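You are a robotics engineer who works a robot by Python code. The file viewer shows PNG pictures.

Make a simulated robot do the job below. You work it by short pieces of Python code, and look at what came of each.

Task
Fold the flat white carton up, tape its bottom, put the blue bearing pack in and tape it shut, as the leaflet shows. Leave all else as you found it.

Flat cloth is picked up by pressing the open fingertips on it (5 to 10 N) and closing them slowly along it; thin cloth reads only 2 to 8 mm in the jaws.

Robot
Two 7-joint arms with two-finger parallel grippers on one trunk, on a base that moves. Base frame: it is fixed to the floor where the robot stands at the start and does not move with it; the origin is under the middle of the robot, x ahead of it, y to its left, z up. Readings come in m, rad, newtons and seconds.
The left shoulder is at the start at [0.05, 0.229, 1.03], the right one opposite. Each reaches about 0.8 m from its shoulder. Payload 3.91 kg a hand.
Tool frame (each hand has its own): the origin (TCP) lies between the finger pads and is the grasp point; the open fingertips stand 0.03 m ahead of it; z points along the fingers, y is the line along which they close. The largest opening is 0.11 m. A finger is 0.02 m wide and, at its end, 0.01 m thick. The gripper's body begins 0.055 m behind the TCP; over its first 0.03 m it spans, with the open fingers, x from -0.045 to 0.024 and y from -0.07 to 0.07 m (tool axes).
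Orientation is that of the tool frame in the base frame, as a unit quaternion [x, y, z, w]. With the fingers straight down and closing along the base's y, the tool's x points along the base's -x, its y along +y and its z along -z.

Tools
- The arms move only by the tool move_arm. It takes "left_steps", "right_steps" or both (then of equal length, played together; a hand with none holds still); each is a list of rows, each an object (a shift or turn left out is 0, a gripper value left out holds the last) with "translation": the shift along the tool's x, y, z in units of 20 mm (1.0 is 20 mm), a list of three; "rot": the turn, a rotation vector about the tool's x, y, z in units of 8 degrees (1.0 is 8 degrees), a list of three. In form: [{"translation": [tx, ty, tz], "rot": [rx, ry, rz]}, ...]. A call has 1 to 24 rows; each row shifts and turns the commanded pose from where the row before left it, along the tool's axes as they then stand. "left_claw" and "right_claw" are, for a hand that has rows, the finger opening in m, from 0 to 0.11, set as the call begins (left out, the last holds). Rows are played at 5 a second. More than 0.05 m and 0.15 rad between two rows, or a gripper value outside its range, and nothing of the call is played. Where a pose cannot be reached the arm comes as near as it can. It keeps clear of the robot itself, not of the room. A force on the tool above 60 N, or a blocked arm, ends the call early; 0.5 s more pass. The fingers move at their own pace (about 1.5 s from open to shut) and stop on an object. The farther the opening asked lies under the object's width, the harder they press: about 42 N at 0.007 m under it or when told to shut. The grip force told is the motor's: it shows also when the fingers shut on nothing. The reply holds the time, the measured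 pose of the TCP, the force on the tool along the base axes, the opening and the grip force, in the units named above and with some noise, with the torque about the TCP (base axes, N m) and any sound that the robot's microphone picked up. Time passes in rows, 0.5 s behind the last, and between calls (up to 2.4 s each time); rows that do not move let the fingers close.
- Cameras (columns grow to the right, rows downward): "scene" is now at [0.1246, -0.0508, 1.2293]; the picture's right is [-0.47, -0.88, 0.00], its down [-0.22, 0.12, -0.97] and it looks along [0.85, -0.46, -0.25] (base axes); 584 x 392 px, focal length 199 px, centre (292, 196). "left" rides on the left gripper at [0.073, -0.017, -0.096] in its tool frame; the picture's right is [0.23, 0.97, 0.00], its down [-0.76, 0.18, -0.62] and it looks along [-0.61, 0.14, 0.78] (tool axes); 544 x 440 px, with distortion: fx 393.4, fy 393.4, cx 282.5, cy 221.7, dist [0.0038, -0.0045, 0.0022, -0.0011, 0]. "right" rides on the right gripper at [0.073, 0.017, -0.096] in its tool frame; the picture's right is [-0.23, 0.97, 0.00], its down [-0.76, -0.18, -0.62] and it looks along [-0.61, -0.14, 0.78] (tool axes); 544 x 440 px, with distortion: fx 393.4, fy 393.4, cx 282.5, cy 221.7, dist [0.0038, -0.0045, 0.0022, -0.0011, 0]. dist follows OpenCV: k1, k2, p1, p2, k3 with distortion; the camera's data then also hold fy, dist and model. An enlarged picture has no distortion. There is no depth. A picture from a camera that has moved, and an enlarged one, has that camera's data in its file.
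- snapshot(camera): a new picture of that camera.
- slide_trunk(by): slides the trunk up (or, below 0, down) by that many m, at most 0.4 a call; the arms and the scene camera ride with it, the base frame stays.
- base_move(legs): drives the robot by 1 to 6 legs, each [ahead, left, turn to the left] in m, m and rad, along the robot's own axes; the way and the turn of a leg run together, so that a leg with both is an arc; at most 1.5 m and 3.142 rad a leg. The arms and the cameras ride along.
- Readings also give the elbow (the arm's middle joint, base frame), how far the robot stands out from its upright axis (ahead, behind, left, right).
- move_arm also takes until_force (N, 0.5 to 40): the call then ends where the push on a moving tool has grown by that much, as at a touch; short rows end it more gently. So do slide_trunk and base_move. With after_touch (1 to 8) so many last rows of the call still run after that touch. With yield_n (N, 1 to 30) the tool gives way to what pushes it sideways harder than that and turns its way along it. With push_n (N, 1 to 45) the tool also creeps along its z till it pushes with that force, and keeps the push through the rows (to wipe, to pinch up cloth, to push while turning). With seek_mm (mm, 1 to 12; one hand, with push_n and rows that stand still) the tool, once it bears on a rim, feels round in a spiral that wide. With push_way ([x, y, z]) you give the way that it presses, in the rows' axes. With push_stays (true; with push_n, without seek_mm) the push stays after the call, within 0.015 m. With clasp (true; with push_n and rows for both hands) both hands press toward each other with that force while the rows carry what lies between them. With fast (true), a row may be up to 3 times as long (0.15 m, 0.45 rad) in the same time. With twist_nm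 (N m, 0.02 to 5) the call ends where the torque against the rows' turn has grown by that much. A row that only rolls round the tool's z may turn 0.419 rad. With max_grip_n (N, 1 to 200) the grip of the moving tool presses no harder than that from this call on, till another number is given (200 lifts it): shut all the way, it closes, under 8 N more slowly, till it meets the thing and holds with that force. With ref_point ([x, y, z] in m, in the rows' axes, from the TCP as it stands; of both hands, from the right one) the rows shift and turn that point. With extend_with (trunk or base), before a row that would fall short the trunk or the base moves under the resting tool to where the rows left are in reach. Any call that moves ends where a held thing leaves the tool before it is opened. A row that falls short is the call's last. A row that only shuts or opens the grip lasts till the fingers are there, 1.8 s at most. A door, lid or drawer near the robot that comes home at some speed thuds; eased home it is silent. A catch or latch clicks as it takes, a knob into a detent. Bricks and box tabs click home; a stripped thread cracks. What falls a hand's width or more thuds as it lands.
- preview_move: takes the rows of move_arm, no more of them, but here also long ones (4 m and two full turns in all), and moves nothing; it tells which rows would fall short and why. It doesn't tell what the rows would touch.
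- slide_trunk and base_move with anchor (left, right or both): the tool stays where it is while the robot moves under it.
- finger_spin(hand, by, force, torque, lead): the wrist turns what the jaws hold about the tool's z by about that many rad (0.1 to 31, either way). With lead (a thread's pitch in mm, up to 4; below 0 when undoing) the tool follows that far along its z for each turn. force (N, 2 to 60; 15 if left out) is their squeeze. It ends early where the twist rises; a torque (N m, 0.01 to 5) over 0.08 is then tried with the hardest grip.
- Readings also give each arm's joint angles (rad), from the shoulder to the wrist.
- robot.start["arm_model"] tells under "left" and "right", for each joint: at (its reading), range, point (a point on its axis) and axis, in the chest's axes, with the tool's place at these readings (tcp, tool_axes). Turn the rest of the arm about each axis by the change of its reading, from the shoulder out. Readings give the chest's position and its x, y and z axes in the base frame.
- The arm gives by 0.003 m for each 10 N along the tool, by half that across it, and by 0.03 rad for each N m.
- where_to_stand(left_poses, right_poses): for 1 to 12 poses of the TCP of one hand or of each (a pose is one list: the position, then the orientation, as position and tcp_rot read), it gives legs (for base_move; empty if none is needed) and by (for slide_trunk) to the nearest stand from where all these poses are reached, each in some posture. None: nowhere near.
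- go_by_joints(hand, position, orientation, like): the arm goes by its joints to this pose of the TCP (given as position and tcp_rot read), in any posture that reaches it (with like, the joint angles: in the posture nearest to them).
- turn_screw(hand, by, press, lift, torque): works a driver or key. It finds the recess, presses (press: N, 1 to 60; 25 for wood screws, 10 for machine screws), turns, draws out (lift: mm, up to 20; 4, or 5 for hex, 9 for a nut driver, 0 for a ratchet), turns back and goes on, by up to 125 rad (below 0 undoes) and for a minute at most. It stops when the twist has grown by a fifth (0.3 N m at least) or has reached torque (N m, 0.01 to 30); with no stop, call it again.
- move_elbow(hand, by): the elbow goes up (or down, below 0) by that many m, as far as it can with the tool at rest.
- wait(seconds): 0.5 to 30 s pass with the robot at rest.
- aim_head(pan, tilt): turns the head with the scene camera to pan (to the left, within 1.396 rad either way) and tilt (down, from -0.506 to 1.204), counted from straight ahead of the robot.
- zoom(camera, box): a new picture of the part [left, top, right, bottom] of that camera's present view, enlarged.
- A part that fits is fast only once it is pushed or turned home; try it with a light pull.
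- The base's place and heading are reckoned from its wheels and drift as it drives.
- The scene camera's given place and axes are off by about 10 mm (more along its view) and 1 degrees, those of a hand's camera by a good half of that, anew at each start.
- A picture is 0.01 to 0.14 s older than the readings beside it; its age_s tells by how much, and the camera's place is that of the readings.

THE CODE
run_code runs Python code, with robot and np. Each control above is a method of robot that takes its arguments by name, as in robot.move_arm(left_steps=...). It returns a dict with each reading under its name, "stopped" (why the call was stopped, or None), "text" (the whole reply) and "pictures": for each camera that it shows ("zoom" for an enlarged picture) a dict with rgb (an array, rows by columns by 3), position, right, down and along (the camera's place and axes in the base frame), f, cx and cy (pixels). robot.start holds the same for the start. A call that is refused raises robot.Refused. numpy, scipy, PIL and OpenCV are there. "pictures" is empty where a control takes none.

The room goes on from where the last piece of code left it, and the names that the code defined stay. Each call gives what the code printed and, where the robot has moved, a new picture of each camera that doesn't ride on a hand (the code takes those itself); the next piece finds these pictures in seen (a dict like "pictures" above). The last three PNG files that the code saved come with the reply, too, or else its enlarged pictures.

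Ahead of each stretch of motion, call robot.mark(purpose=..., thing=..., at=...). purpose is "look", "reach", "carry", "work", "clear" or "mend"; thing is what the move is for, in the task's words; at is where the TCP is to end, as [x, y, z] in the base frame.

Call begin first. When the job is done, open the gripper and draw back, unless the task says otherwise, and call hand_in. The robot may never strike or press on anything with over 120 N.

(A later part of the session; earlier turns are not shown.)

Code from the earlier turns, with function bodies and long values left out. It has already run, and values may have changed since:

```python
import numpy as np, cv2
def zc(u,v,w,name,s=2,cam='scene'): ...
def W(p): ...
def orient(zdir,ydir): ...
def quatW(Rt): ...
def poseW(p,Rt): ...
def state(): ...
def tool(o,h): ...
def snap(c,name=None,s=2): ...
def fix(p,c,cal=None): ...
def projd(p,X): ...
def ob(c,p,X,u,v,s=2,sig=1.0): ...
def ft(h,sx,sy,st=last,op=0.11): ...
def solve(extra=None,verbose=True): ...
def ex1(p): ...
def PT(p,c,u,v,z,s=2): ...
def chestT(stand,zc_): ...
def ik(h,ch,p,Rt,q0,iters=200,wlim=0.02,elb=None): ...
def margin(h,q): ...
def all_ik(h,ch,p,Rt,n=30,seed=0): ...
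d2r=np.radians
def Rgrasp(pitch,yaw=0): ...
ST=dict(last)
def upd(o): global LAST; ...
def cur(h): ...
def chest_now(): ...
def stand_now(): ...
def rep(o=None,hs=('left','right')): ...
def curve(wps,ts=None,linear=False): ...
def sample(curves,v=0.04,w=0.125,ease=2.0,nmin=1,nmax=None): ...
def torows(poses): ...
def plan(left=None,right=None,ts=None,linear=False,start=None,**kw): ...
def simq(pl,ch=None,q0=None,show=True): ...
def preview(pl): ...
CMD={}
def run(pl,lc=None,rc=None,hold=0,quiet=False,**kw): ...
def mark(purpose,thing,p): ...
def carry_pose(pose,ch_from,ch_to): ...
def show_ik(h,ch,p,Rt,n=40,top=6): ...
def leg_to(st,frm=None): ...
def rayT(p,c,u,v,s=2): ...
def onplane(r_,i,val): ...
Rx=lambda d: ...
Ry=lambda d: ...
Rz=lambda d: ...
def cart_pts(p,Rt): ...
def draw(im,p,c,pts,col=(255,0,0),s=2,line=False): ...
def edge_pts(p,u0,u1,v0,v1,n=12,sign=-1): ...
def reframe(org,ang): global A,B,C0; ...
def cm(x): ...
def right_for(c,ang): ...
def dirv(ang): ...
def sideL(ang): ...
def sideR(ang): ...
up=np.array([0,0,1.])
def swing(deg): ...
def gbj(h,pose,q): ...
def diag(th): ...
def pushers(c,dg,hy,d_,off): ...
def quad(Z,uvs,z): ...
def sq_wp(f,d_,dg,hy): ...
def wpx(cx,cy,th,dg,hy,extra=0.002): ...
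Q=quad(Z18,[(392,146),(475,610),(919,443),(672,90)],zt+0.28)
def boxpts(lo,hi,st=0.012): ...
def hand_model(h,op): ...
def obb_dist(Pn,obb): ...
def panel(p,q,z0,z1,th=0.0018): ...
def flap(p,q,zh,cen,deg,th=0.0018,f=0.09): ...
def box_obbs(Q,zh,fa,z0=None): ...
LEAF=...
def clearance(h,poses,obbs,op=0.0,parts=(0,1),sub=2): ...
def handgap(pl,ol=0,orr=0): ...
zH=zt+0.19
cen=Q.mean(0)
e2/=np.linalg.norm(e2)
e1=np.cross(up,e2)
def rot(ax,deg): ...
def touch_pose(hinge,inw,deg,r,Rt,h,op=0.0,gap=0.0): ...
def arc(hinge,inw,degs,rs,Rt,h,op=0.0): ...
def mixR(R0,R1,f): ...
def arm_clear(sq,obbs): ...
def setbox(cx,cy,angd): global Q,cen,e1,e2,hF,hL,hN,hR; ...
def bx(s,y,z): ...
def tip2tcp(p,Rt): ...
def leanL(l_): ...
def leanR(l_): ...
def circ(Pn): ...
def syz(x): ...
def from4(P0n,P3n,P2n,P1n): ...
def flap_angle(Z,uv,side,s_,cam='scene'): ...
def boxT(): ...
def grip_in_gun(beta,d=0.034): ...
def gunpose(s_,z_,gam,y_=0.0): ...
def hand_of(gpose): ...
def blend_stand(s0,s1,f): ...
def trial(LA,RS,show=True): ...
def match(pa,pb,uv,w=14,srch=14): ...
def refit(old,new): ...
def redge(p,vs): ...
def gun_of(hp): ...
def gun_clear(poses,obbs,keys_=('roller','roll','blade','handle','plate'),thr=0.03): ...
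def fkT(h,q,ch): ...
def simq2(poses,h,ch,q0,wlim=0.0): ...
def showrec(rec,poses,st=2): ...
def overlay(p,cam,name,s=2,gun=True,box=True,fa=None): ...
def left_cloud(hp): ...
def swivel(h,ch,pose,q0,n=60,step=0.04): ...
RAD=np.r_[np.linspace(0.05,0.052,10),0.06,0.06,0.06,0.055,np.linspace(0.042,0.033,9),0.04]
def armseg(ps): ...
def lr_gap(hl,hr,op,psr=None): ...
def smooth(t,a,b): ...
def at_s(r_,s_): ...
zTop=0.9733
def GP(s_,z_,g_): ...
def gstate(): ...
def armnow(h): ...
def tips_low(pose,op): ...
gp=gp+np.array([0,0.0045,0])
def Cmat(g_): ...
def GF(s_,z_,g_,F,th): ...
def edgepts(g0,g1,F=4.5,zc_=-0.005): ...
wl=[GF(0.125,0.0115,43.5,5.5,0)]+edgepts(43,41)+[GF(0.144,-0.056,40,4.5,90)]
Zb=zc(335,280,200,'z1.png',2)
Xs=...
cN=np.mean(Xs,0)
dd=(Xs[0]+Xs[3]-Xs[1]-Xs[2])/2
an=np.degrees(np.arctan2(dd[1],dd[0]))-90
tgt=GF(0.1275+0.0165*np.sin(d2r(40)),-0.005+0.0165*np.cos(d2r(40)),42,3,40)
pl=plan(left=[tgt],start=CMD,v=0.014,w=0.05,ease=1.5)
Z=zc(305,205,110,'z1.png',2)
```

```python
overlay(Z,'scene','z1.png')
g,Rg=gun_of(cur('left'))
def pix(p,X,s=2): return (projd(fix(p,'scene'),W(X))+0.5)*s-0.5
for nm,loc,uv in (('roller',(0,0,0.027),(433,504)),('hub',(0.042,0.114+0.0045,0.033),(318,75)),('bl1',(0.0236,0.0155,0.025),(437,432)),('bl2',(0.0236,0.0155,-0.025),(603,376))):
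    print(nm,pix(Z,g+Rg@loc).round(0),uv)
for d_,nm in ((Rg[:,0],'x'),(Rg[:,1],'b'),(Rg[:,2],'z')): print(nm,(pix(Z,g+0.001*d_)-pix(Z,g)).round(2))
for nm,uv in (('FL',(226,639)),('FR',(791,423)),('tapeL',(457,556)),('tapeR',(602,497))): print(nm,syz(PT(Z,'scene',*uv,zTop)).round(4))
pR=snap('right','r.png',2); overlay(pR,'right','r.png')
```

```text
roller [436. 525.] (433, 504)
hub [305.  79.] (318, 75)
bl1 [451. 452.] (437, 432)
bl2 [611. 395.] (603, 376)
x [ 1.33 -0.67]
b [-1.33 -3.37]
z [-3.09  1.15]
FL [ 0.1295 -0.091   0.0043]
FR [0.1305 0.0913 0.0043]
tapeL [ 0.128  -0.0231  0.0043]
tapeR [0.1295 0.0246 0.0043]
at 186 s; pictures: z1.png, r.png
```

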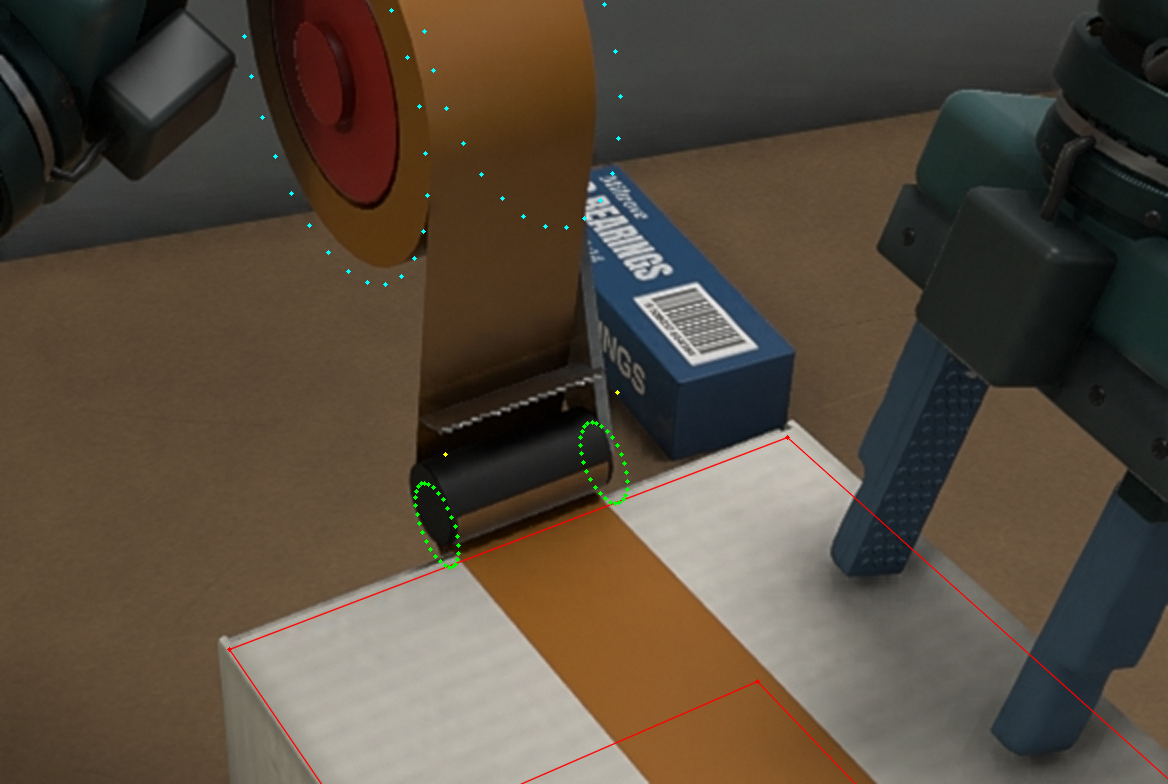

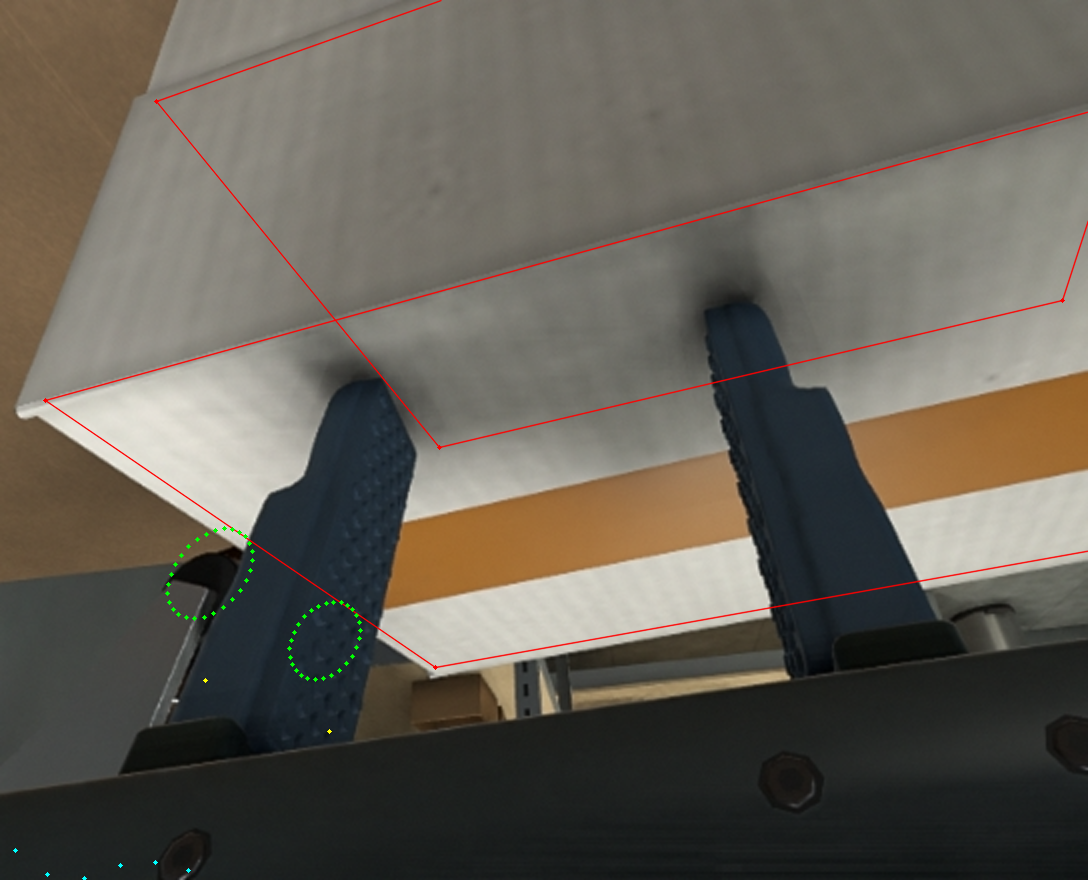

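```python
gp=gp-np.array([0,0.005,0]); print(syz(gun_of(CMD['left'])[0])+[0,0,zH-zTop])
wl=[GP(0.146,0.001,42),GP(0.146,-0.008,41.5),GF(0.145,-0.016,41,3.5,90),GF(0.145,-0.03,40.5,4,90)]
pl=plan(left=wl,start=CMD,ts=[0,1.5,2.7,4,5.8],v=0.007,w=0.06,ease=1.0)
mark('work','tape on the bottom',GF(0.145,-0.056,40,4,90)[0])
o=run(pl,hold=0); gstate()
Z=zc(305,205,110,'z1.png',2)
```

```text
[0.1413 0.001  0.0095]
t 187.7 stopped: None
left [0.2963 0.4348 1.0713] z [0.806 0.545 0.23 ] y [ 0.108 -0.518  0.848] F [-1.   6.  -3.8] M [0.95 0.25 0.01] open 0.0217 41.7
   q [1.499, 0.349, -2.075, 1.082, -1.328, -0.726, 1.025] elbow [-0.07   0.174  1.165]
   | left joints allow a turn about the tool's z of: [4.189, -1.92]
   | heard: rip
   | stops so far: 2, the hardest at 66 N
   left off target [0.1 2.3 1.7] mm [1.6 0.  0.5] deg
roller s,y,z [ 0.1468  0.0036 -0.0296] gam 41.2 F s,y,z [6.1 0.3 0.4] open 0.0217 | right [0.0343 0.0749 0.035 ] [-8.6  0.3 19.8]
at 188 s; pictures: scene, z1.png
```

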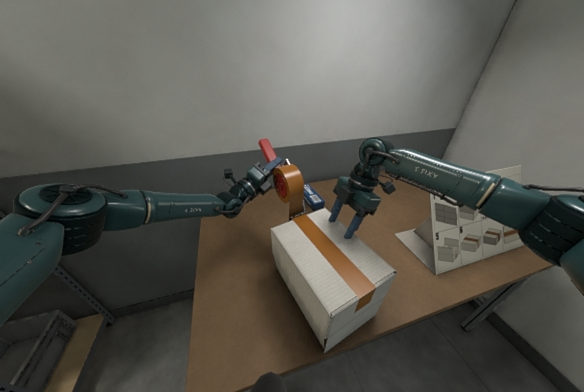

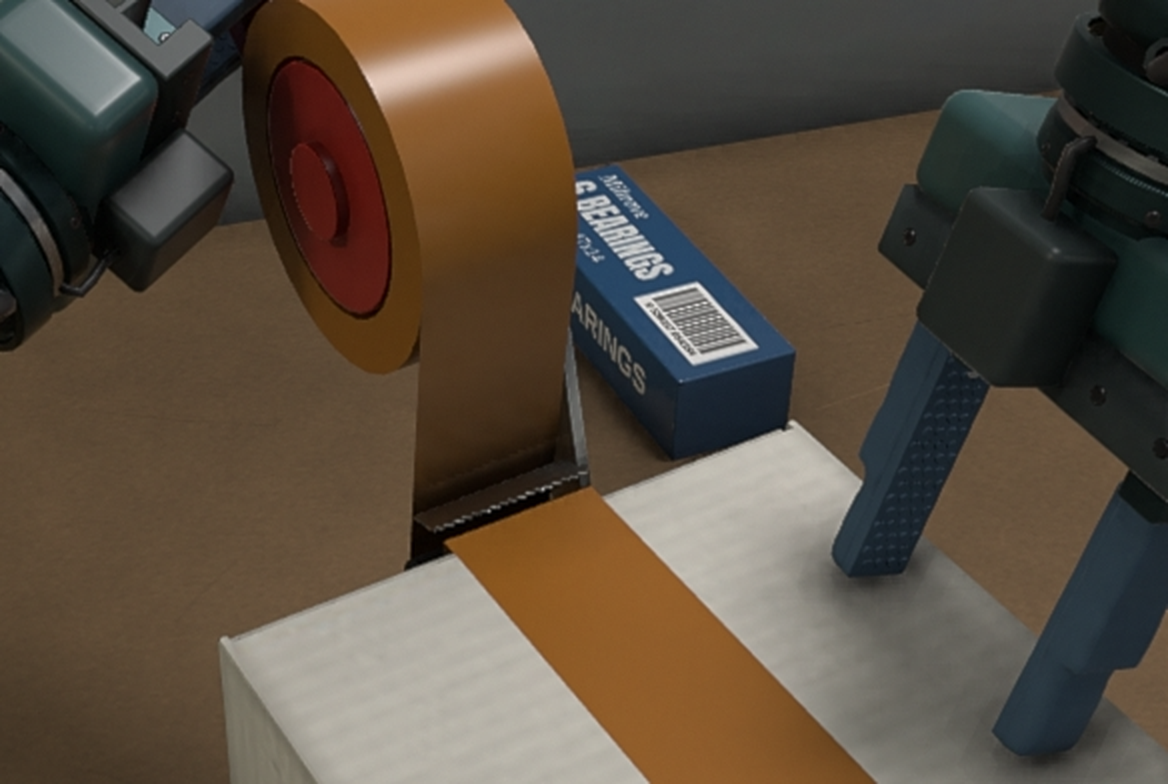

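```python
def bladeoff(g_): a=d2r(g_); return np.array([0.0155*np.cos(a)-0.0236*np.sin(a),0.0155*np.sin(a)+0.0236*np.cos(a)])
sw=0.1345
def cutpose(g_,z_,F=4.0): return GF(max(sw+0.012,sw-bladeoff(g_)[0]),z_,g_,F,90)
pl=plan(left=[cutpose(40,-0.057,4.5)],start=CMD,v=0.009,ease=1.0)
mark('work','tape on the bottom',pl['left'][-1][0])
o=run(pl); gstate()
wl=[cutpose(50,-0.058),cutpose(58,-0.059),cutpose(66,-0.060)]
pl=plan(left=wl,start=CMD,ts=[0,10,18,26],v=0.02,w=0.07,ease=1.5)
print([lr_gap(x,cur('right'),0.06,armnow('right')) for x in wl])
o=run(pl,hold=2); gstate()
Z=zc(305,195,130,'z1.png',2); pR=snap('right','r.png',2)
```

```text
t 189.1 stopped: None
left [0.2952 0.4362 1.0418] z [0.808 0.547 0.221] y [ 0.109 -0.507  0.855] F [-0.9  4.7 -3.2] M [0.83 0.2  0.01] open 0.0217 41.8
   q [1.442, 0.321, -2.084, 1.011, -1.374, -0.754, 1.075] elbow [-0.062  0.173  1.148]
   | left joints allow a turn about the tool's z of: [4.189, -1.92]
   | heard: rip
   | stops so far: 2, the hardest at 66 N
   left off target [-0.5  1.5  0.4] mm [1.5 0.2 0.4] deg
roller s,y,z [ 0.1468  0.002  -0.0574] gam 40.5 F s,y,z [4.7 0.1 1. ] open 0.0217 | right [0.0343 0.0748 0.035 ] [-7.8  0.4 19.9]
[(0.052, 0.156), (0.038, 0.144), (0.029, 0.136)]
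t 191.2 stopped: None
left [0.3076 0.374  1.0909] z [0.836 0.414 0.361] y [ 0.171 -0.821  0.545] F [-1.7  8.9  0.2] M [ 1.    0.28 -0.18] open 0.0217 42.4
   q [1.522, 0.379, -2.1, 1.251, -1.382, -0.902, 0.578] elbow [-0.079  0.172  1.173]
   | left_mean force: [7.82, 5.04, 0.2]
   | right_mean force: [-6.14, -5.13, 19.39]
   | left joints allow a turn about the tool's z of: [3.665, -2.443]
   | heard: snap
   | stops so far: 2, the hardest at 66 N
   left off target [-1.6  4.1  1.8] mm [ 1.5 -0.   0.1] deg
roller s,y,z [ 0.1522  0.0014 -0.0581] gam 66.2 F s,y,z [9.3 0.4 4.4] open 0.0217 | right [0.0344 0.0746 0.035 ] [-8.   0.6 19.4]
at 191 s; pictures: scene, z1.png, r.png
```

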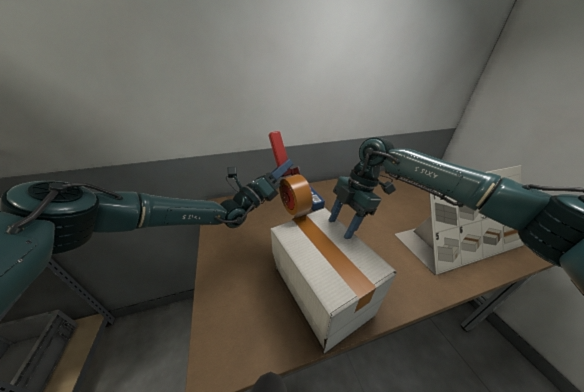

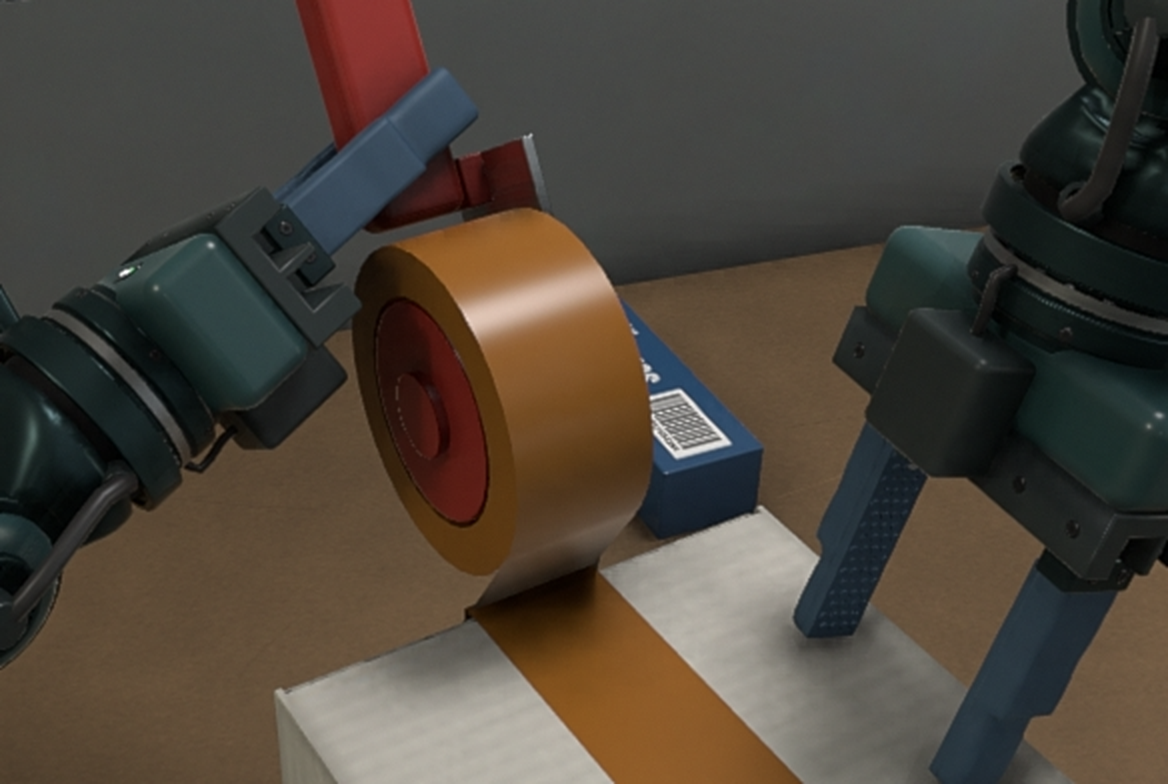

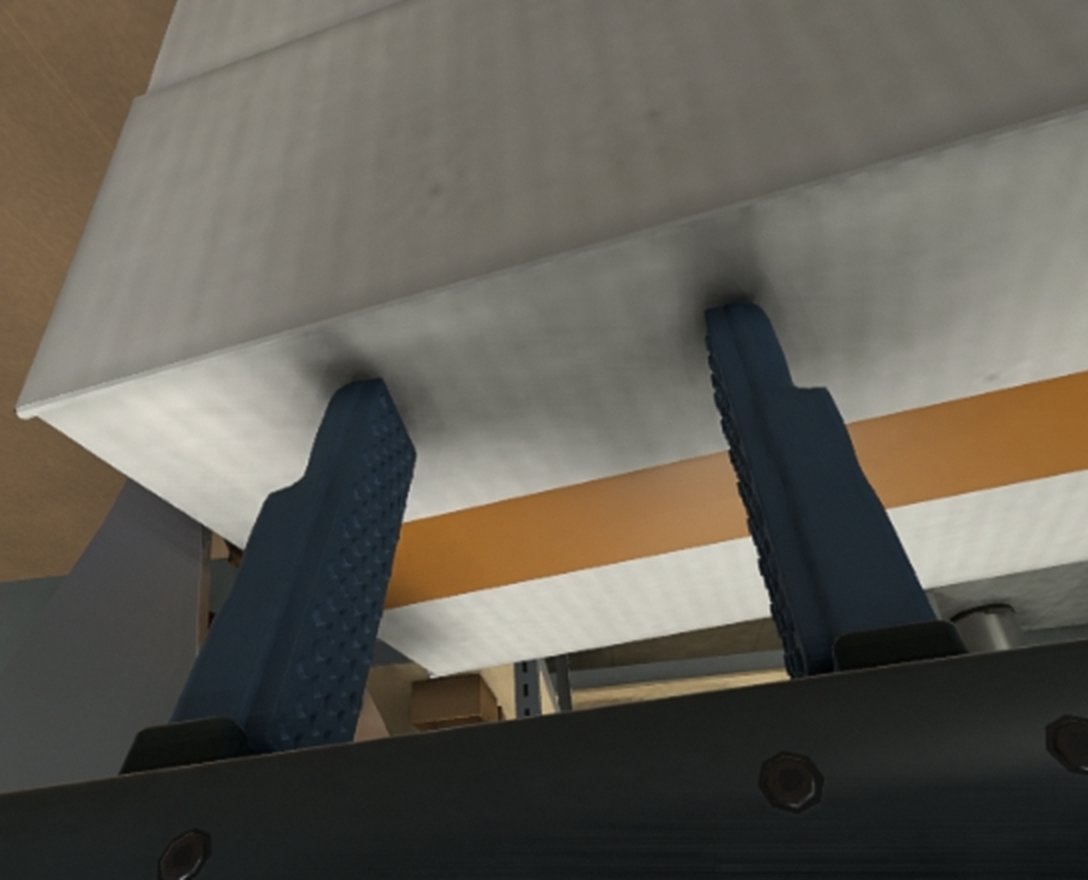

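```python
cht=chest_now(); q=np.array(ST['left_joint angles'])
OB=box_obbs(Q,zH+0.003,{'L':90,'R':90,'N':90,'F':90}); OB.update(LEAF)
# in-hand pose when lying: keep the tilt of the pick
for psi,rol in ((-5,(0.085,0.275)),(-20,(0.06,0.28))):
    GT=(np.array([rol[0],rol[1],0.81]),Rz(psi)); HT=hand_of(GT)
    qT,e,ps=ik('left',cht,*HT,[1.2,0.4,-2.0,0.8,-1.8,0.7,1.3],iters=80,wlim=0.003); print(psi,HT[0],qT.round(2),e,ps[3])
    w1=hand_of(gunpose(0.178,-0.04,56,-0.01)); 
    w2=hand_of((np.array([0.20,0.335,0.955]),mixR(gunpose(0,0,48)[1],GT[1],0.3)))
    w3=hand_of((np.array([rol[0]+0.02,0.295,0.90]),mixR(gunpose(0,0,48)[1],GT[1],0.85)))
    pl=plan(left=[w1,w2,w3,(HT[0]+0.03*up,HT[1]),(HT[0]+0.008*up,HT[1])],start=CMD,ts=[0,2.2,6.5,13,16,17.5],v=0.04,w=0.125)
    print(len(pl['left']),gun_clear(pl['left'][2:],OB),clearance('left',pl['left'],OB,0.022))
    for wl_ in (0,0.004):
        rec=simq2(pl['left'],'left',cht,q,wl_); print(' wl',wl_,arm_clear({'left':rec},OB)); showrec(rec,pl['left'],3)
```

```text
-5 [0.104  0.4651 0.8175] [ 1.32  0.26 -1.95  0.64 -1.76  0.83  0.99] 4.021905892872505e-08 [-0.0462  0.1614  1.1166]
20 {('roller', 'wF'): (0.022, 0), ('roller', 'table'): (0.012, 17), ('roll', 'table'): (0.011, 17), ('blade', 'wF'): (0.021, 0), ('blade', 'table'): (0.012, 17), ('handle', 'table'): (0.027, 17), ('plate', 'wF'): (0.025, 0), ('plate', 'fF'): (0.027, 0), ('plate', 'table'): (0.01, 17)} {'table': (0.015, 19.0)}
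 wl 0 {}
   [ 1.52  0.38 -2.1   1.28 -1.36 -0.89  0.57] 0.0 elb [-0.08  0.17  1.17] tcp [0.31 0.37 1.09] roller [0.33 0.29 0.92]
   [ 1.55  0.39 -2.13  1.11 -1.41 -0.78  0.91] 0.0 elb [-0.08  0.17  1.18] tcp [0.28 0.43 1.09] roller [0.31 0.33 0.94]
   [ 1.71  0.48 -2.23  1.15 -1.4  -0.42  1.06] 0.0 elb [-0.11  0.17  1.22] tcp [0.23 0.48 1.08] roller [0.23 0.34 0.95]
   [ 1.85  0.5  -2.36  1.22 -1.28 -0.1   1.04] 0.0 elb [-0.12  0.16  1.26] tcp [0.19 0.48 1.06] roller [0.17 0.32 0.95]
   [ 1.89  0.37 -2.55  1.16 -1.17  0.15  1.05] 0.0 elb [-0.09  0.16  1.28] tcp [0.16 0.48 1.  ] roller [0.13 0.31 0.93]
   [ 1.77  0.26 -2.56  0.96 -1.15  0.48  1.01] 0.0 elb [-0.05  0.17  1.24] tcp [0.13 0.48 0.93] roller [0.1  0.29 0.9 ]
   [ 1.53  0.17 -2.55  0.71 -1.2   0.66  0.99] 0.0 elb [-0.02  0.17  1.17] tcp [0.1  0.47 0.83] roller [0.08 0.28 0.83]
   [ 1.5   0.16 -2.54  0.68 -1.19  0.65  0.98] 0.0 elb [-0.02  0.17  1.16] tcp [0.1  0.47 0.83] roller [0.08 0.28 0.82]
 wl 0.004 {}
   [ 1.49  0.4  -2.05  1.28 -1.39 -0.87  0.56] 0.0 elb [-0.09  0.17  1.17] tcp [0.31 0.37 1.09] roller [0.33 0.29 0.92]
   [ 1.48  0.42 -1.97  1.11 -1.53 -0.7   0.89] 0.0 elb [-0.09  0.17  1.16] tcp [0.28 0.43 1.09] roller [0.31 0.33 0.94]
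   [ 1.58  0.55 -1.96  1.15 -1.58 -0.29  1.03] 0.0 elb [-0.13  0.17  1.19] tcp [0.23 0.48 1.08] roller [0.23 0.34 0.95]
   [ 1.81  0.53 -2.28  1.22 -1.12 -0.05  0.82] 0.0 elb [-0.13  0.16  1.25] tcp [0.19 0.48 1.06] roller [0.17 0.32 0.95]
   [ 1.9   0.37 -2.56  1.16 -1.15  0.14  1.04] 0.0008 elb [-0.09  0.16  1.28] tcp [0.16 0.48 1.  ] roller [0.13 0.31 0.93]
   [ 1.71  0.33 -2.36  0.96 -1.37  0.57  1.07] 0.0 elb [-0.07  0.17  1.22] tcp [0.13 0.48 0.93] roller [0.1  0.29 0.9 ]
   [ 1.44  0.26 -2.19  0.71 -1.56  0.78  1.03] 0.0 elb [-0.04  0.17  1.15] tcp [0.1  0.47 0.83] roller [0.08 0.28 0.83]
   [ 1.4   0.25 -2.13  0.68 -1.6   0.79  1.01] 0.0 elb [-0.04  0.17  1.14] tcp [0.1  0.47 0.83] roller [0.08 0.28 0.82]
-20 [0.1276 0.4587 0.8175] [ 1.32  0.28 -1.92  0.69 -1.71  0.76  0.72] 4.8956502919047e-08 [-0.0515  0.1619  1.1167]
19 {('roller', 'wF'): (0.023, 0), ('roller', 'table'): (0.012, 16), ('roll', 'table'): (0.011, 16), ('blade', 'wF'): (0.022, 0), ('blade', 'table'): (0.012, 16), ('handle', 'table'): (0.027, 16), ('plate', 'wF'): (0.026, 0), ('plate', 'fF'): (0.028, 0), ('plate', 'table'): (0.01, 16)} {'table': (0.015, 18.0)}
 wl 0 {}
   [ 1.52  0.38 -2.1   1.28 -1.36 -0.89  0.57] 0.0 elb [-0.08  0.17  1.17] tcp [0.31 0.37 1.09] roller [0.33 0.29 0.92]
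   [ 1.56  0.39 -2.13  1.11 -1.42 -0.77  0.92] 0.0 elb [-0.08  0.17  1.18] tcp [0.28 0.43 1.09] roller [0.3  0.33 0.94]
   [ 1.74  0.46 -2.29  1.13 -1.52 -0.42  1.18] 0.0 elb [-0.11  0.17  1.23] tcp [0.23 0.48 1.08] roller [0.22 0.34 0.95]
   [ 1.93  0.4  -2.56  1.19 -1.81 -0.2   1.63] 0.0 elb [-0.1   0.16  1.28] tcp [0.19 0.48 1.05] roller [0.15 0.32 0.95]
   [ 1.98  0.26 -2.56  1.18 -2.85 -0.17  2.83] 0.1391 elb [-0.06  0.15  1.3 ] tcp [0.17 0.47 0.99] roller [0.1  0.31 0.92]
   [ 2.07  0.07 -2.56  1.28 -2.85 -0.29  2.99] 0.3405 elb [-0.    0.13  1.33] tcp [0.14 0.46 0.9 ] roller [0.07 0.29 0.88]
   [ 1.99 -0.02 -2.56  1.27 -2.85 -0.29  2.99] 0.4046 elb [0.03 0.13 1.31] tcp [0.13 0.46 0.83] roller [0.06 0.28 0.82]
   [ 1.99 -0.02 -2.56  1.27 -2.85 -0.29  2.99] 0.4046 elb [0.03 0.13 1.31] tcp [0.13 0.46 0.83] roller [0.06 0.28 0.82]
 wl 0.004 {}
   [ 1.49  0.4  -2.05  1.28 -1.39 -0.87  0.56] 0.0 elb [-0.09  0.17  1.17] tcp [0.31 0.37 1.09] roller [0.33 0.29 0.92]
   [ 1.48  0.42 -1.98  1.11 -1.54 -0.69  0.91] 0.0 elb [-0.09  0.17  1.16] tcp [0.28 0.43 1.09] roller [0.3  0.33 0.94]
   [ 1.63  0.52 -2.04  1.13 -1.72 -0.3   1.2 ] 0.0 elb [-0.12  0.17  1.21] tcp [0.23 0.48 1.08] roller [0.22 0.34 0.95]
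   [ 1.9   0.44 -2.47  1.19 -1.97 -0.15  1.72] 0.0 elb [-0.11  0.16  1.28] tcp [0.19 0.48 1.05] roller [0.15 0.32 0.95]
   [ 1.98  0.26 -2.56  1.18 -2.85 -0.17  2.83] 0.1391 elb [-0.06  0.15  1.3 ] tcp [0.17 0.47 0.99] roller [0.1  0.31 0.92]
   [ 2.07  0.07 -2.56  1.28 -2.85 -0.29  2.99] 0.3405 elb [-0.    0.13  1.33] tcp [0.14 0.46 0.9 ] roller [0.07 0.29 0.88]
   [ 1.99 -0.02 -2.56  1.27 -2.85 -0.29  2.99] 0.4046 elb [0.03 0.13 1.31] tcp [0.13 0.46 0.83] roller [0.06 0.28 0.82]
   [ 1.99 -0.02 -2.56  1.27 -2.85 -0.29  2.99] 0.4046 elb [0.03 0.13 1.31] tcp [0.13 0.46 0.83] roller [0.06 0.28 0.82]
at 191 s; pictures: none, as the robot has not moved
```

```python
HW=0.0925
def frame(angd): return np.column_stack([dirv(angd),dirv(angd+90),up])   # x=e2,y=e1,z=up
def clasp_pose(h,c,angd,phi,tilt,inset,op=0.08):
    """c: middle between the grips; phi: roll about e2 (deg); tilt: wrist raised toward the box's +z (as it stood at first)"""
    sg=1 if h=='right' else -1
    Rb=frame(angd)@Rx(phi)
    z=np.array([-sg*np.cos(d2r(tilt)),0,-np.sin(d2r(tilt))]); x=np.array([sg*np.sin(d2r(tilt)),0,-np.cos(d2r(tilt))])
    Rl=np.column_stack([x,np.cross(z,x),z])
    rr=0.003; prot=(0.01-rr)*abs(np.sin(d2r(tilt)))+rr*(1-np.cos(d2r(tilt)))
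    tip=np.array([sg*(HW+prot-inset),0,0])
    return c+Rb@(tip-0.03*z),Rb@Rl
def turn_keys(c0,a0,c1,a1,sgn,tau=28,inset=0.006,zm=1.0):
    ks=[]
    for t in np.linspace(0,1,15):
        u=np.clip((t-0.07)/0.86,0,1); phi=180*u
        c=c0+(c1-c0)*smooth(t,0.1,0.8); c=c.copy()
        c[2]=np.interp(t,[0,0.07,0.2,0.35,0.65,0.8,0.93,1],[c0[2],c0[2]+0.03,zm-0.01,zm,zm-0.02,zm-0.06,c1[2]+0.04,c1[2]+0.008])
        ks.append((c,a0+(a1-a0)*smooth(t,0.1,0.8),sgn*phi,tau*np.cos(d2r(phi)),inset))
    return ks
def arm_gap(rec,obbs):
    return {k:round(float(min((obb_dist(armseg(r_[2]),ob_)-RAD).min() for r_ in rec)),3) for k,ob_ in obbs.items()}
ang0=np.degrees(np.arctan2(e2[1],e2[0])); c0=np.array([cen[0],cen[1],0.914]); c1=np.array([0.35,0.17,0.779+0.002+0.057])
for st in ((0.33,-0.26,0),(0.37,-0.26,5),(0.30,-0.26,-5)):
  for zc_ in (1.19,1.12):
    ch=chestT((st[0],st[1],d2r(st[2])),zc_)
    for sgn in (1,-1):
        ks=turn_keys(c0,ang0,c1,0,sgn); out=[]
        for h in('left','right'):
            poses=[clasp_pose(h,*k) for k in ks]; best=None
            for q7 in(-2.5,-1,1,2.5):
                q0,e,ps=ik(h,ch,*poses[0],[0.9,0.5,-1.2,1.6,-1.0,1.3,q7],iters=80,wlim=0.004)
                if e>1e-3: continue
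                rec=simq2(poses,h,ch,q0,0.002); m=min(margin(h,r_[0]).min() for r_ in rec); er=max(r_[1] for r_ in rec)
                if best is None or (er<1e-3,m)>(best[0]<1e-3,best[1]): best=(er,m,rec)
            if best: out.append((h,round(best[0],3),round(best[1],2),best[2][0][0].round(1).tolist(),best[2][-1][0].round(1).tolist(),arm_gap(best[2],{'leaf':LEAF['leaf']})))
        print(st,zc_,sgn); [print('    ',x) for x in out]
```

```text
(0.33, -0.26, 0) 1.19 1
     ('left', np.float64(0.0), np.float64(0.26), [1.4, 1.0, -2.0, 2.0, -0.5, 0.2, 1.6], [0.4, 0.7, -0.7, 1.6, -1.4, 1.1, -1.3], {'leaf': 0.622})
     ('right', np.float64(0.0), np.float64(0.67), [1.2, 0.9, -1.6, 1.6, -0.6, 1.0, 1.5], [0.6, 0.9, -1.0, 1.6, -1.0, 1.0, -1.5], {'leaf': 0.036})
(0.33, -0.26, 0) 1.19 -1
     ('left', np.float64(0.244), np.float64(0.01), [1.4, 1.0, -2.0, 2.0, -0.5, 0.2, 1.6], [1.8, 0.5, -2.6, 1.7, 1.0, 0.7, 3.0], {'leaf': 0.567})
     ('right', np.float64(0.284), np.float64(0.01), [1.2, 0.9, -1.6, 1.6, -0.6, 1.0, 1.5], [1.8, 0.6, -2.6, 1.7, 0.9, 0.8, 3.0], {'leaf': 0.034})
(0.33, -0.26, 0) 1.12 1
     ('left', np.float64(0.0), np.float64(0.18), [1.7, 1.0, -2.1, 2.2, -0.6, 0.2, 1.9], [0.5, 0.8, -0.7, 1.8, -1.3, 1.1, -1.1], {'leaf': 0.622})
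     ('right', np.float64(0.0), np.float64(0.58), [1.3, 1.0, -1.6, 1.7, -0.6, 1.1, 1.6], [0.7, 1.0, -1.0, 1.7, -1.0, 1.0, -1.3], {'leaf': 0.032})
(0.33, -0.26, 0) 1.12 -1
     ('left', np.float64(0.296), np.float64(0.01), [1.7, 1.0, -2.1, 2.2, -0.6, 0.2, 1.9], [2.1, 0.5, -2.6, 1.9, 1.0, 0.7, 3.0], {'leaf': 0.56})
     ('right', np.float64(0.35), np.float64(0.01), [1.3, 1.0, -1.6, 1.7, -0.6, 1.1, 1.6], [2.1, 0.6, -2.6, 1.9, 0.9, 0.8, 3.0], {'leaf': 0.031})
(0.37, -0.26, 5) 1.19 1
     ('left', np.float64(0.0), np.float64(0.35), [0.7, 1.0, -1.0, 2.0, -1.3, 0.7, 2.1], [0.4, 0.6, -0.6, 1.5, -1.4, 1.3, -1.4], {'leaf': 0.622})
     ('right', np.float64(0.0), np.float64(0.56), [0.7, 0.9, -0.9, 1.7, -1.0, 1.1, 1.8], [0.3, 0.7, -0.5, 1.7, -1.4, 1.1, -1.3], {'leaf': 0.035})
(0.37, -0.26, 5) 1.19 -1
     ('left', np.float64(0.278), np.float64(0.01), [1.3, 1.0, -1.9, 2.0, -0.6, 0.4, 1.7], [1.8, 0.4, -2.6, 1.6, 1.0, 0.8, 3.0], {'leaf': 0.557})
     ('right', np.float64(0.248), np.float64(0.01), [1.2, 1.0, -1.6, 1.7, -0.6, 0.9, 1.5], [1.8, 0.6, -2.6, 1.8, 1.0, 0.7, 3.0], {'leaf': 0.028})
(0.37, -0.26, 5) 1.12 1
     ('left', np.float64(0.0), np.float64(0.27), [0.8, 1.0, -1.0, 2.1, -1.3, 0.8, 2.3], [0.5, 0.6, -0.6, 1.7, -1.4, 1.3, -1.2], {'leaf': 0.622})
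     ('right', np.float64(0.0), np.float64(0.48), [0.8, 1.0, -0.9, 1.8, -1.0, 1.2, 1.9], [0.3, 0.8, -0.4, 1.8, -1.4, 1.2, -1.1], {'leaf': 0.029})
(0.37, -0.26, 5) 1.12 -1
     ('left', np.float64(0.325), np.float64(0.01), [1.6, 1.1, -1.9, 2.1, -0.7, 0.4, 1.9], [2.1, 0.5, -2.6, 1.8, 1.0, 0.8, 3.0], {'leaf': 0.55})
     ('right', np.float64(0.322), np.float64(0.01), [1.3, 1.1, -1.6, 1.8, -0.6, 0.9, 1.7], [2.1, 0.7, -2.6, 2.0, 1.0, 0.7, 3.0], {'leaf': 0.024})
(0.3, -0.26, -5) 1.19 1
     ('left', np.float64(0.0), np.float64(0.02), [0.6, 1.0, -1.1, 2.1, -1.6, 0.5, 2.5], [1.5, 0.8, -2.4, 1.7, -2.8, -0.5, 0.7], {'leaf': 0.622})
     ('right', np.float64(0.0), np.float64(0.57), [1.2, 0.8, -1.6, 1.4, -0.6, 1.1, 1.4], [0.7, 0.8, -1.0, 1.5, -1.0, 1.1, -1.5], {'leaf': 0.037})
(0.3, -0.26, -5) 1.19 -1
     ('left', np.float64(0.213), np.float64(0.01), [0.9, 1.1, -1.5, 2.1, -1.5, 0.3, 2.5], [1.8, 0.5, -2.6, 1.8, 1.1, 0.7, 3.0], {'leaf': 0.576})
     ('right', np.float64(0.303), np.float64(0.01), [1.2, 0.8, -1.6, 1.4, -0.6, 1.1, 1.4], [1.8, 0.5, -2.6, 1.6, 0.9, 0.9, 3.0], {'leaf': 0.037})
(0.3, -0.26, -5) 1.12 1
     ('left', np.float64(0.0), np.float64(0.11), [0.8, 1.1, -1.1, 2.2, -1.6, 0.6, 2.7], [0.4, 0.8, -0.6, 1.9, -1.4, 1.1, -1.0], {'leaf': 0.622})
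     ('right', np.float64(0.0), np.float64(0.58), [1.3, 0.9, -1.6, 1.5, -0.6, 1.2, 1.6], [0.8, 0.9, -1.0, 1.6, -1.0, 1.1, -1.3], {'leaf': 0.037})
(0.3, -0.26, -5) 1.12 -1
     ('left', np.float64(0.273), np.float64(0.01), [1.1, 1.1, -1.4, 2.2, -1.5, 0.4, 2.7], [2.0, 0.6, -2.6, 2.0, 1.1, 0.6, 3.0], {'leaf': 0.569})
     ('right', np.float64(0.357), np.float64(0.01), [1.3, 0.9, -1.6, 1.5, -0.6, 1.2, 1.6], [2.1, 0.5, -2.6, 1.8, 0.9, 0.9, 3.0], {'leaf': 0.037})
at 191 s; pictures: none, as the robot has not moved
```

```python
psi=0; rol=(0.095,0.27)
GT=(np.array([rol[0],rol[1],0.81]),Rz(psi)); HT=hand_of(GT)
w1=hand_of(gunpose(0.178,-0.04,56,-0.01))
w2=hand_of((np.array([0.20,0.335,0.955]),mixR(gunpose(0,0,48)[1],GT[1],0.3)))
w3=hand_of((np.array([rol[0]+0.02,0.29,0.895]),mixR(gunpose(0,0,48)[1],GT[1],0.85)))
cr=cur('right'); RW=(cr[0]+0.06*e2+0.06*up-0.03*e1,rot(e1,20)@CMD['right'][1])
pl=plan(left=[w1,w2,w3,(HT[0]+0.03*up,HT[1]),(HT[0]+0.006*up,HT[1])],right=[CMD['right'],(cr[0]+0.012*up,CMD['right'][1]),RW,RW],start=CMD,ts={'left':[0,2.2,6.5,13,16,18],'right':[0,2.5,6,14,18]},v=0.04,w=0.125)
print(len(pl['left']),gun_clear(pl['left'][2:],OB),clearance('left',pl['left'],OB,0.022))
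for wl_ in (0,0.004,0.01):
    rec=simq2(pl['left'],'left',cht,q,wl_); print(' wl',wl_,arm_clear({'left':rec},OB)); showrec(rec,pl['left'],5)
r_=preview(pl)
```

```text
20 {('roller', 'wF'): (0.022, 0), ('roller', 'table'): (0.01, 17), ('roll', 'table'): (0.009, 17), ('blade', 'wF'): (0.022, 0), ('blade', 'table'): (0.01, 17), ('handle', 'table'): (0.025, 17), ('plate', 'wF'): (0.025, 0), ('plate', 'fF'): (0.027, 0), ('plate', 'table'): (0.008, 17)} {'table': (0.013, 19.0)}
 wl 0 {}
   [ 1.52  0.38 -2.1   1.28 -1.36 -0.89  0.57] 0.0 elb [-0.08  0.17  1.17] tcp [0.31 0.37 1.09] roller [0.33 0.29 0.92]
   [ 1.65  0.46 -2.18  1.15 -1.37 -0.54  0.98] 0.0 elb [-0.11  0.17  1.21] tcp [0.24 0.47 1.09] roller [0.25 0.34 0.94]
   [ 1.93  0.42 -2.55  1.23 -0.95 -0.08  0.88] 0.0 elb [-0.1   0.16  1.28] tcp [0.17 0.48 1.04] roller [0.16 0.32 0.95]
   [ 1.76  0.27 -2.54  0.99 -1.26  0.5   1.18] 0.0 elb [-0.05  0.17  1.24] tcp [0.13 0.48 0.93] roller [0.11 0.29 0.89]
   [ 1.5   0.16 -2.54  0.7  -1.25  0.68  1.11] 0.0 elb [-0.02  0.17  1.16] tcp [0.1  0.46 0.82] roller [0.09 0.27 0.82]
 wl 0.004 {}
   [ 1.49  0.4  -2.05  1.28 -1.39 -0.87  0.56] 0.0 elb [-0.09  0.17  1.17] tcp [0.31 0.37 1.09] roller [0.33 0.29 0.92]
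   [ 1.54  0.52 -1.94  1.15 -1.52 -0.42  0.94] 0.0 elb [-0.12  0.17  1.18] tcp [0.24 0.47 1.09] roller [0.25 0.34 0.94]
   [ 1.91  0.43 -2.51  1.23 -0.77 -0.06  0.68] 0.0 elb [-0.11  0.16  1.28] tcp [0.17 0.48 1.04] roller [0.16 0.32 0.95]
   [ 1.7   0.34 -2.36  0.99 -1.45  0.59  1.21] 0.0 elb [-0.07  0.17  1.22] tcp [0.13 0.48 0.93] roller [0.11 0.29 0.89]
   [ 1.4   0.26 -2.13  0.7  -1.65  0.82  1.13] 0.0 elb [-0.05  0.17  1.14] tcp [0.1  0.46 0.82] roller [0.09 0.27 0.82]
 wl 0.01 {}
   [ 1.46  0.41 -1.99  1.28 -1.43 -0.83  0.55] 0.0 elb [-0.09  0.17  1.16] tcp [0.31 0.37 1.09] roller [0.33 0.29 0.92]
   [ 1.45  0.54 -1.78  1.15 -1.65 -0.34  0.95] 0.0 elb [-0.13  0.17  1.16] tcp [0.24 0.47 1.09] roller [0.25 0.34 0.94]
   [ 1.91  0.44 -2.5   1.23 -0.73 -0.06  0.62] 0.0 elb [-0.11  0.16  1.28] tcp [0.17 0.48 1.04] roller [0.16 0.32 0.95]
   [ 1.62  0.4  -2.14  0.99 -1.64  0.69  1.21] 0.0 elb [-0.09  0.17  1.2 ] tcp [0.13 0.48 0.93] roller [0.11 0.29 0.89]
   [ 1.32  0.3  -1.87  0.7  -1.87  0.9   1.11] 0.0 elb [-0.06  0.16  1.12] tcp [0.1  0.46 0.82] roller [0.09 0.27 0.82]
preview: every row is in reach
at 191 s; pictures: scene
```

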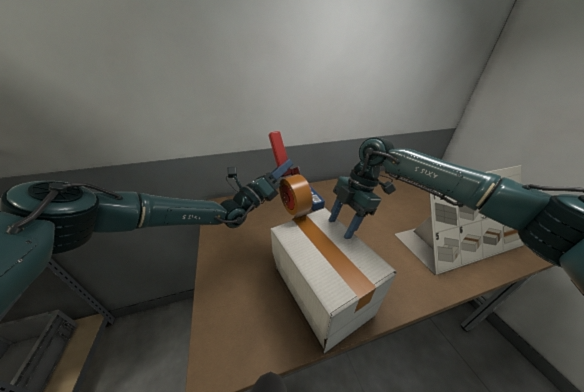

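```python
pl=plan(left=[w1,w2,w3,(HT[0]+0.018*up,HT[1])],right=[CMD['right'],(cr[0]+0.012*up,CMD['right'][1]),RW,RW],start=CMD,ts={'left':[0,2.2,6.5,13,17],'right':[0,2.5,6,14,17]},v=0.04,w=0.115)
mark('carry','tape gun',HT[0])
o=run(pl)
Z=zc(280,250,230,'z1.png',2); overlay(Z,'scene','z1.png')
```

```text
t 196.6 stopped: None
left [0.1004 0.463  0.8321] z [-0.07   0.416 -0.907] y [ 0.987  0.163 -0.001] F [-0.  -0.3 -3.9] M [ 0.26  0.14 -0.01] open 0.0217 42.8
   q [1.279, 0.325, -1.684, 0.744, -2.025, 0.99, 1.098] elbow [-0.066  0.163  1.104]
right [0.4914 0.1865 1.0657] z [-0.604 -0.103 -0.79 ] y [ 0.136 -0.99   0.025] F [ 0.4 -0.3  0.4] M [ 0.02 -0.03 -0.02] open 0.0604 0.1
   q [1.457, 0.698, -1.281, 1.126, -1.079, 1.738, 1.648] elbow [ 0.614 -0.092  1.174]
   | left joints allow a turn about the tool's z of: [4.014, -1.92]
   | right joints allow a turn about the tool's z of: [1.396, -4.712]
   | stops so far: 2, the hardest at 66 N
   left off target [ 3.   2.  -3.4] mm [-0.2  0.   0.1] deg
   right off target [-0.6  1.4  1.7] mm [-0.1 -0.2 -0.3] deg
at 197 s; pictures: scene, z1.png
```

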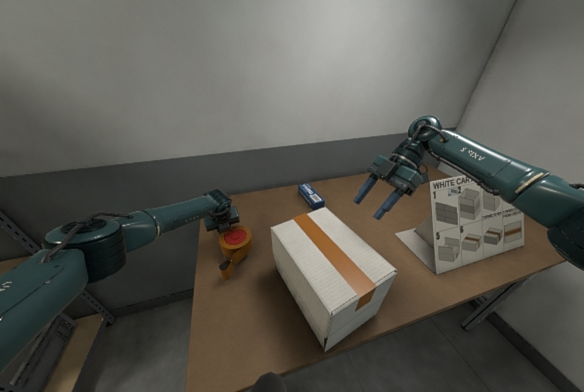

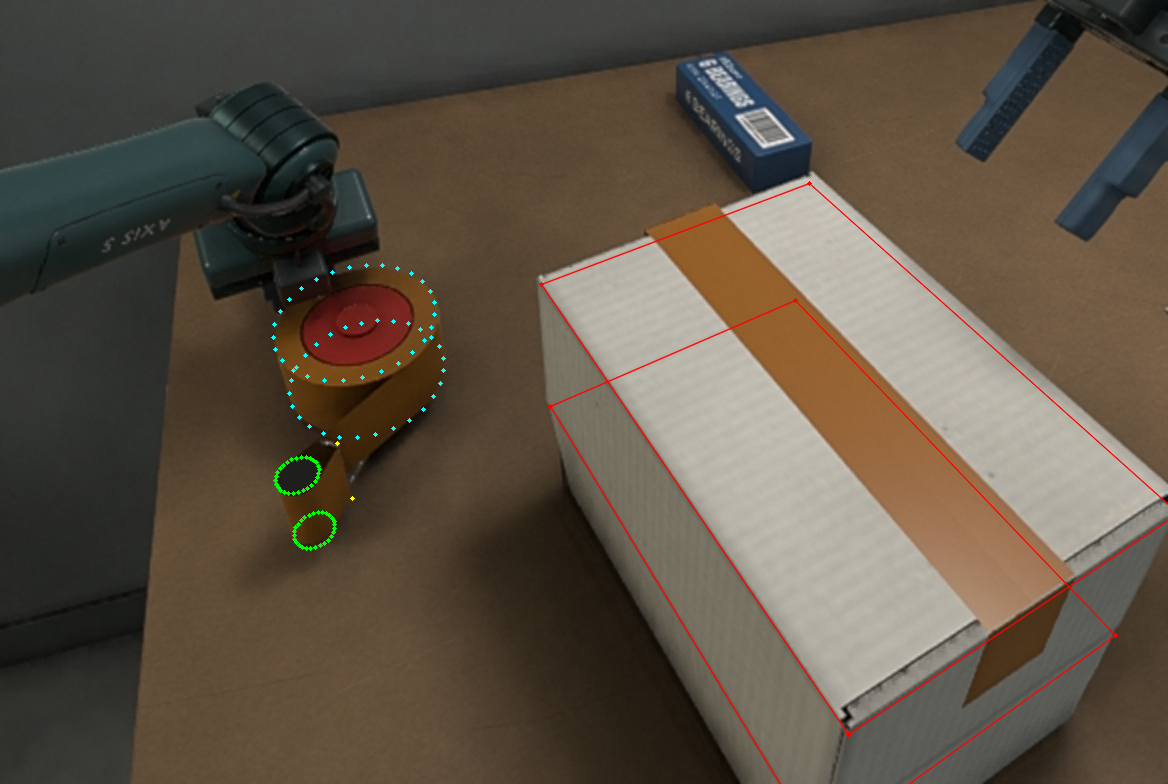

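```python
pl=plan(left=[(HT[0]+0.0005*up,HT[1])],start=CMD,v=0.007,ease=1)
mark('carry','tape gun',HT[0])
o=run(pl,hold=2); print(gun_of(cur('left'))[0])
```

```text
t 198.1 stopped: None
left [0.0984 0.462  0.8151] z [-0.066  0.416 -0.907] y [0.987 0.164 0.003] F [-0.3  0.3 -3.4] M [0.17 0.14 0.  ] open 0.0217 42.3
   q [1.248, 0.297, -1.681, 0.681, -2.018, 0.953, 1.073] elbow [-0.057  0.161  1.098]
   | left_mean force: [0.5, -0.06, -3.13]
   | right_mean force: [0.02, -0.24, -0.22]
   | left joints allow a turn about the tool's z of: [4.014, -1.92]
   | stops so far: 2, the hardest at 66 N
   left off target [ 1.   1.  -2.9] mm [-0.2 -0.2  0.1] deg
[0.0965 0.271  0.8083]
at 198 s; pictures: scene
```

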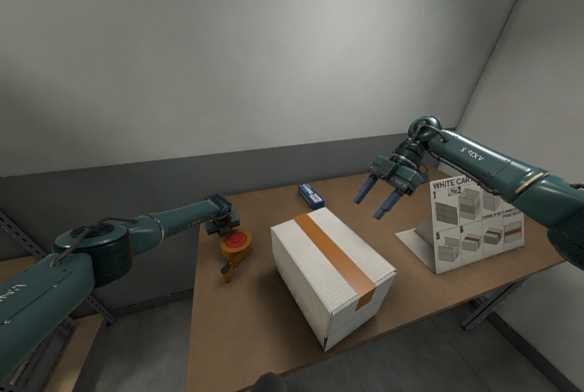

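```python
GUNPUT=cur('left'); GUNREST=gun_of(GUNPUT)
ust=(0.37,-0.26,d2r(5)); chU=chestT(ust,chest_now()[0][2])
preL=clasp_pose('left',c0+0.045*up,ang0,0,35,-0.06)
LW=carry_pose(preL,chU,chestT(stand_now(),chest_now()[0][2])); print(LW[0])
c=CMD['left']
pl=plan(left=[(c[0]-0.06*c[1][:,2]+0.01*up,c[1]),(np.array([0.095,0.33,0.97]),mixR(c[1],LW[1],0.4)),LW],start=CMD,ts=[0,2.5,7,14],v=0.04,w=0.135)
GUNOB={'gunroll':(GUNREST[0]+[0.042,0.114,0],np.eye(3),np.array([0.053,0.053,0.032])),'gunfront':(GUNREST[0]+[0.01,0.03,0],np.eye(3),np.array([0.025,0.045,0.03]))}
OB2=dict(OB); OB2.update(GUNOB)
rec=simq2(pl['left'],'left',chest_now(),ST['left_joint angles'],0.003); showrec(rec,pl['left'],5); print(clearance('left',pl['left'],OB2,0.05))
for f in np.linspace(0,1,6):
    ch=chestT(blend_stand(stand_now(),ust,f),chest_now()[0][2]); a_=carry_pose(LW,chest_now(),ch); b_=carry_pose(cur('right'),chest_now(),ch)
    print(a_[0].round(2),b_[0].round(2),clearance('left',[a_,a_],OB2,0.08),clearance('right',[b_,b_],OB2,0.08))
r_=preview(pl)
```

```text
[0.102  0.1691 0.9762]
   [ 1.25  0.31 -1.69  0.7  -2.02  0.96  1.09] 0.0 elb [-0.06  0.16  1.1 ] tcp [0.1  0.46 0.82] roller [0.09 0.27 0.81]
   [ 1.43  0.59 -1.59  1.24 -1.84  1.26  1.37] 0.0 elb [-0.14  0.16  1.16] tcp [0.1  0.4  0.93] roller [0.13 0.21 0.96]
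   [ 1.35  0.88 -1.41  1.62 -1.45  1.26  1.79] 0.0 elb [-0.23  0.13  1.15] tcp [0.1  0.29 0.97] roller [0.16 0.15 1.09]
   [ 1.1   1.16 -1.33  1.97 -1.13  0.85  2.09] 0.0 elb [-0.3   0.07  1.14] tcp [0.1  0.19 0.98] roller [0.14 0.13 1.15]
   [ 1.03  1.21 -1.32  2.04 -1.06  0.74  2.1 ] 0.0 elb [-0.31  0.06  1.13] tcp [0.1  0.17 0.98] roller [0.13 0.13 1.16]
{'table': (0.008, 0.0), 'gunroll': (0.005, 0.0)}
[0.1  0.17 0.98] [0.49 0.19 1.07] {} {}
[0.12 0.17 0.98] [0.5  0.21 1.07] {} {}
[0.13 0.16 0.98] [0.51 0.24 1.07] {} {}
[0.15 0.15 0.98] [0.52 0.26 1.07] {} {}
[0.17 0.13 0.98] [0.53 0.27 1.07] {} {}
[0.18 0.12 0.98] [0.54 0.28 1.07] {} {}
preview: every row is in reach
at 198 s; pictures: scene
```

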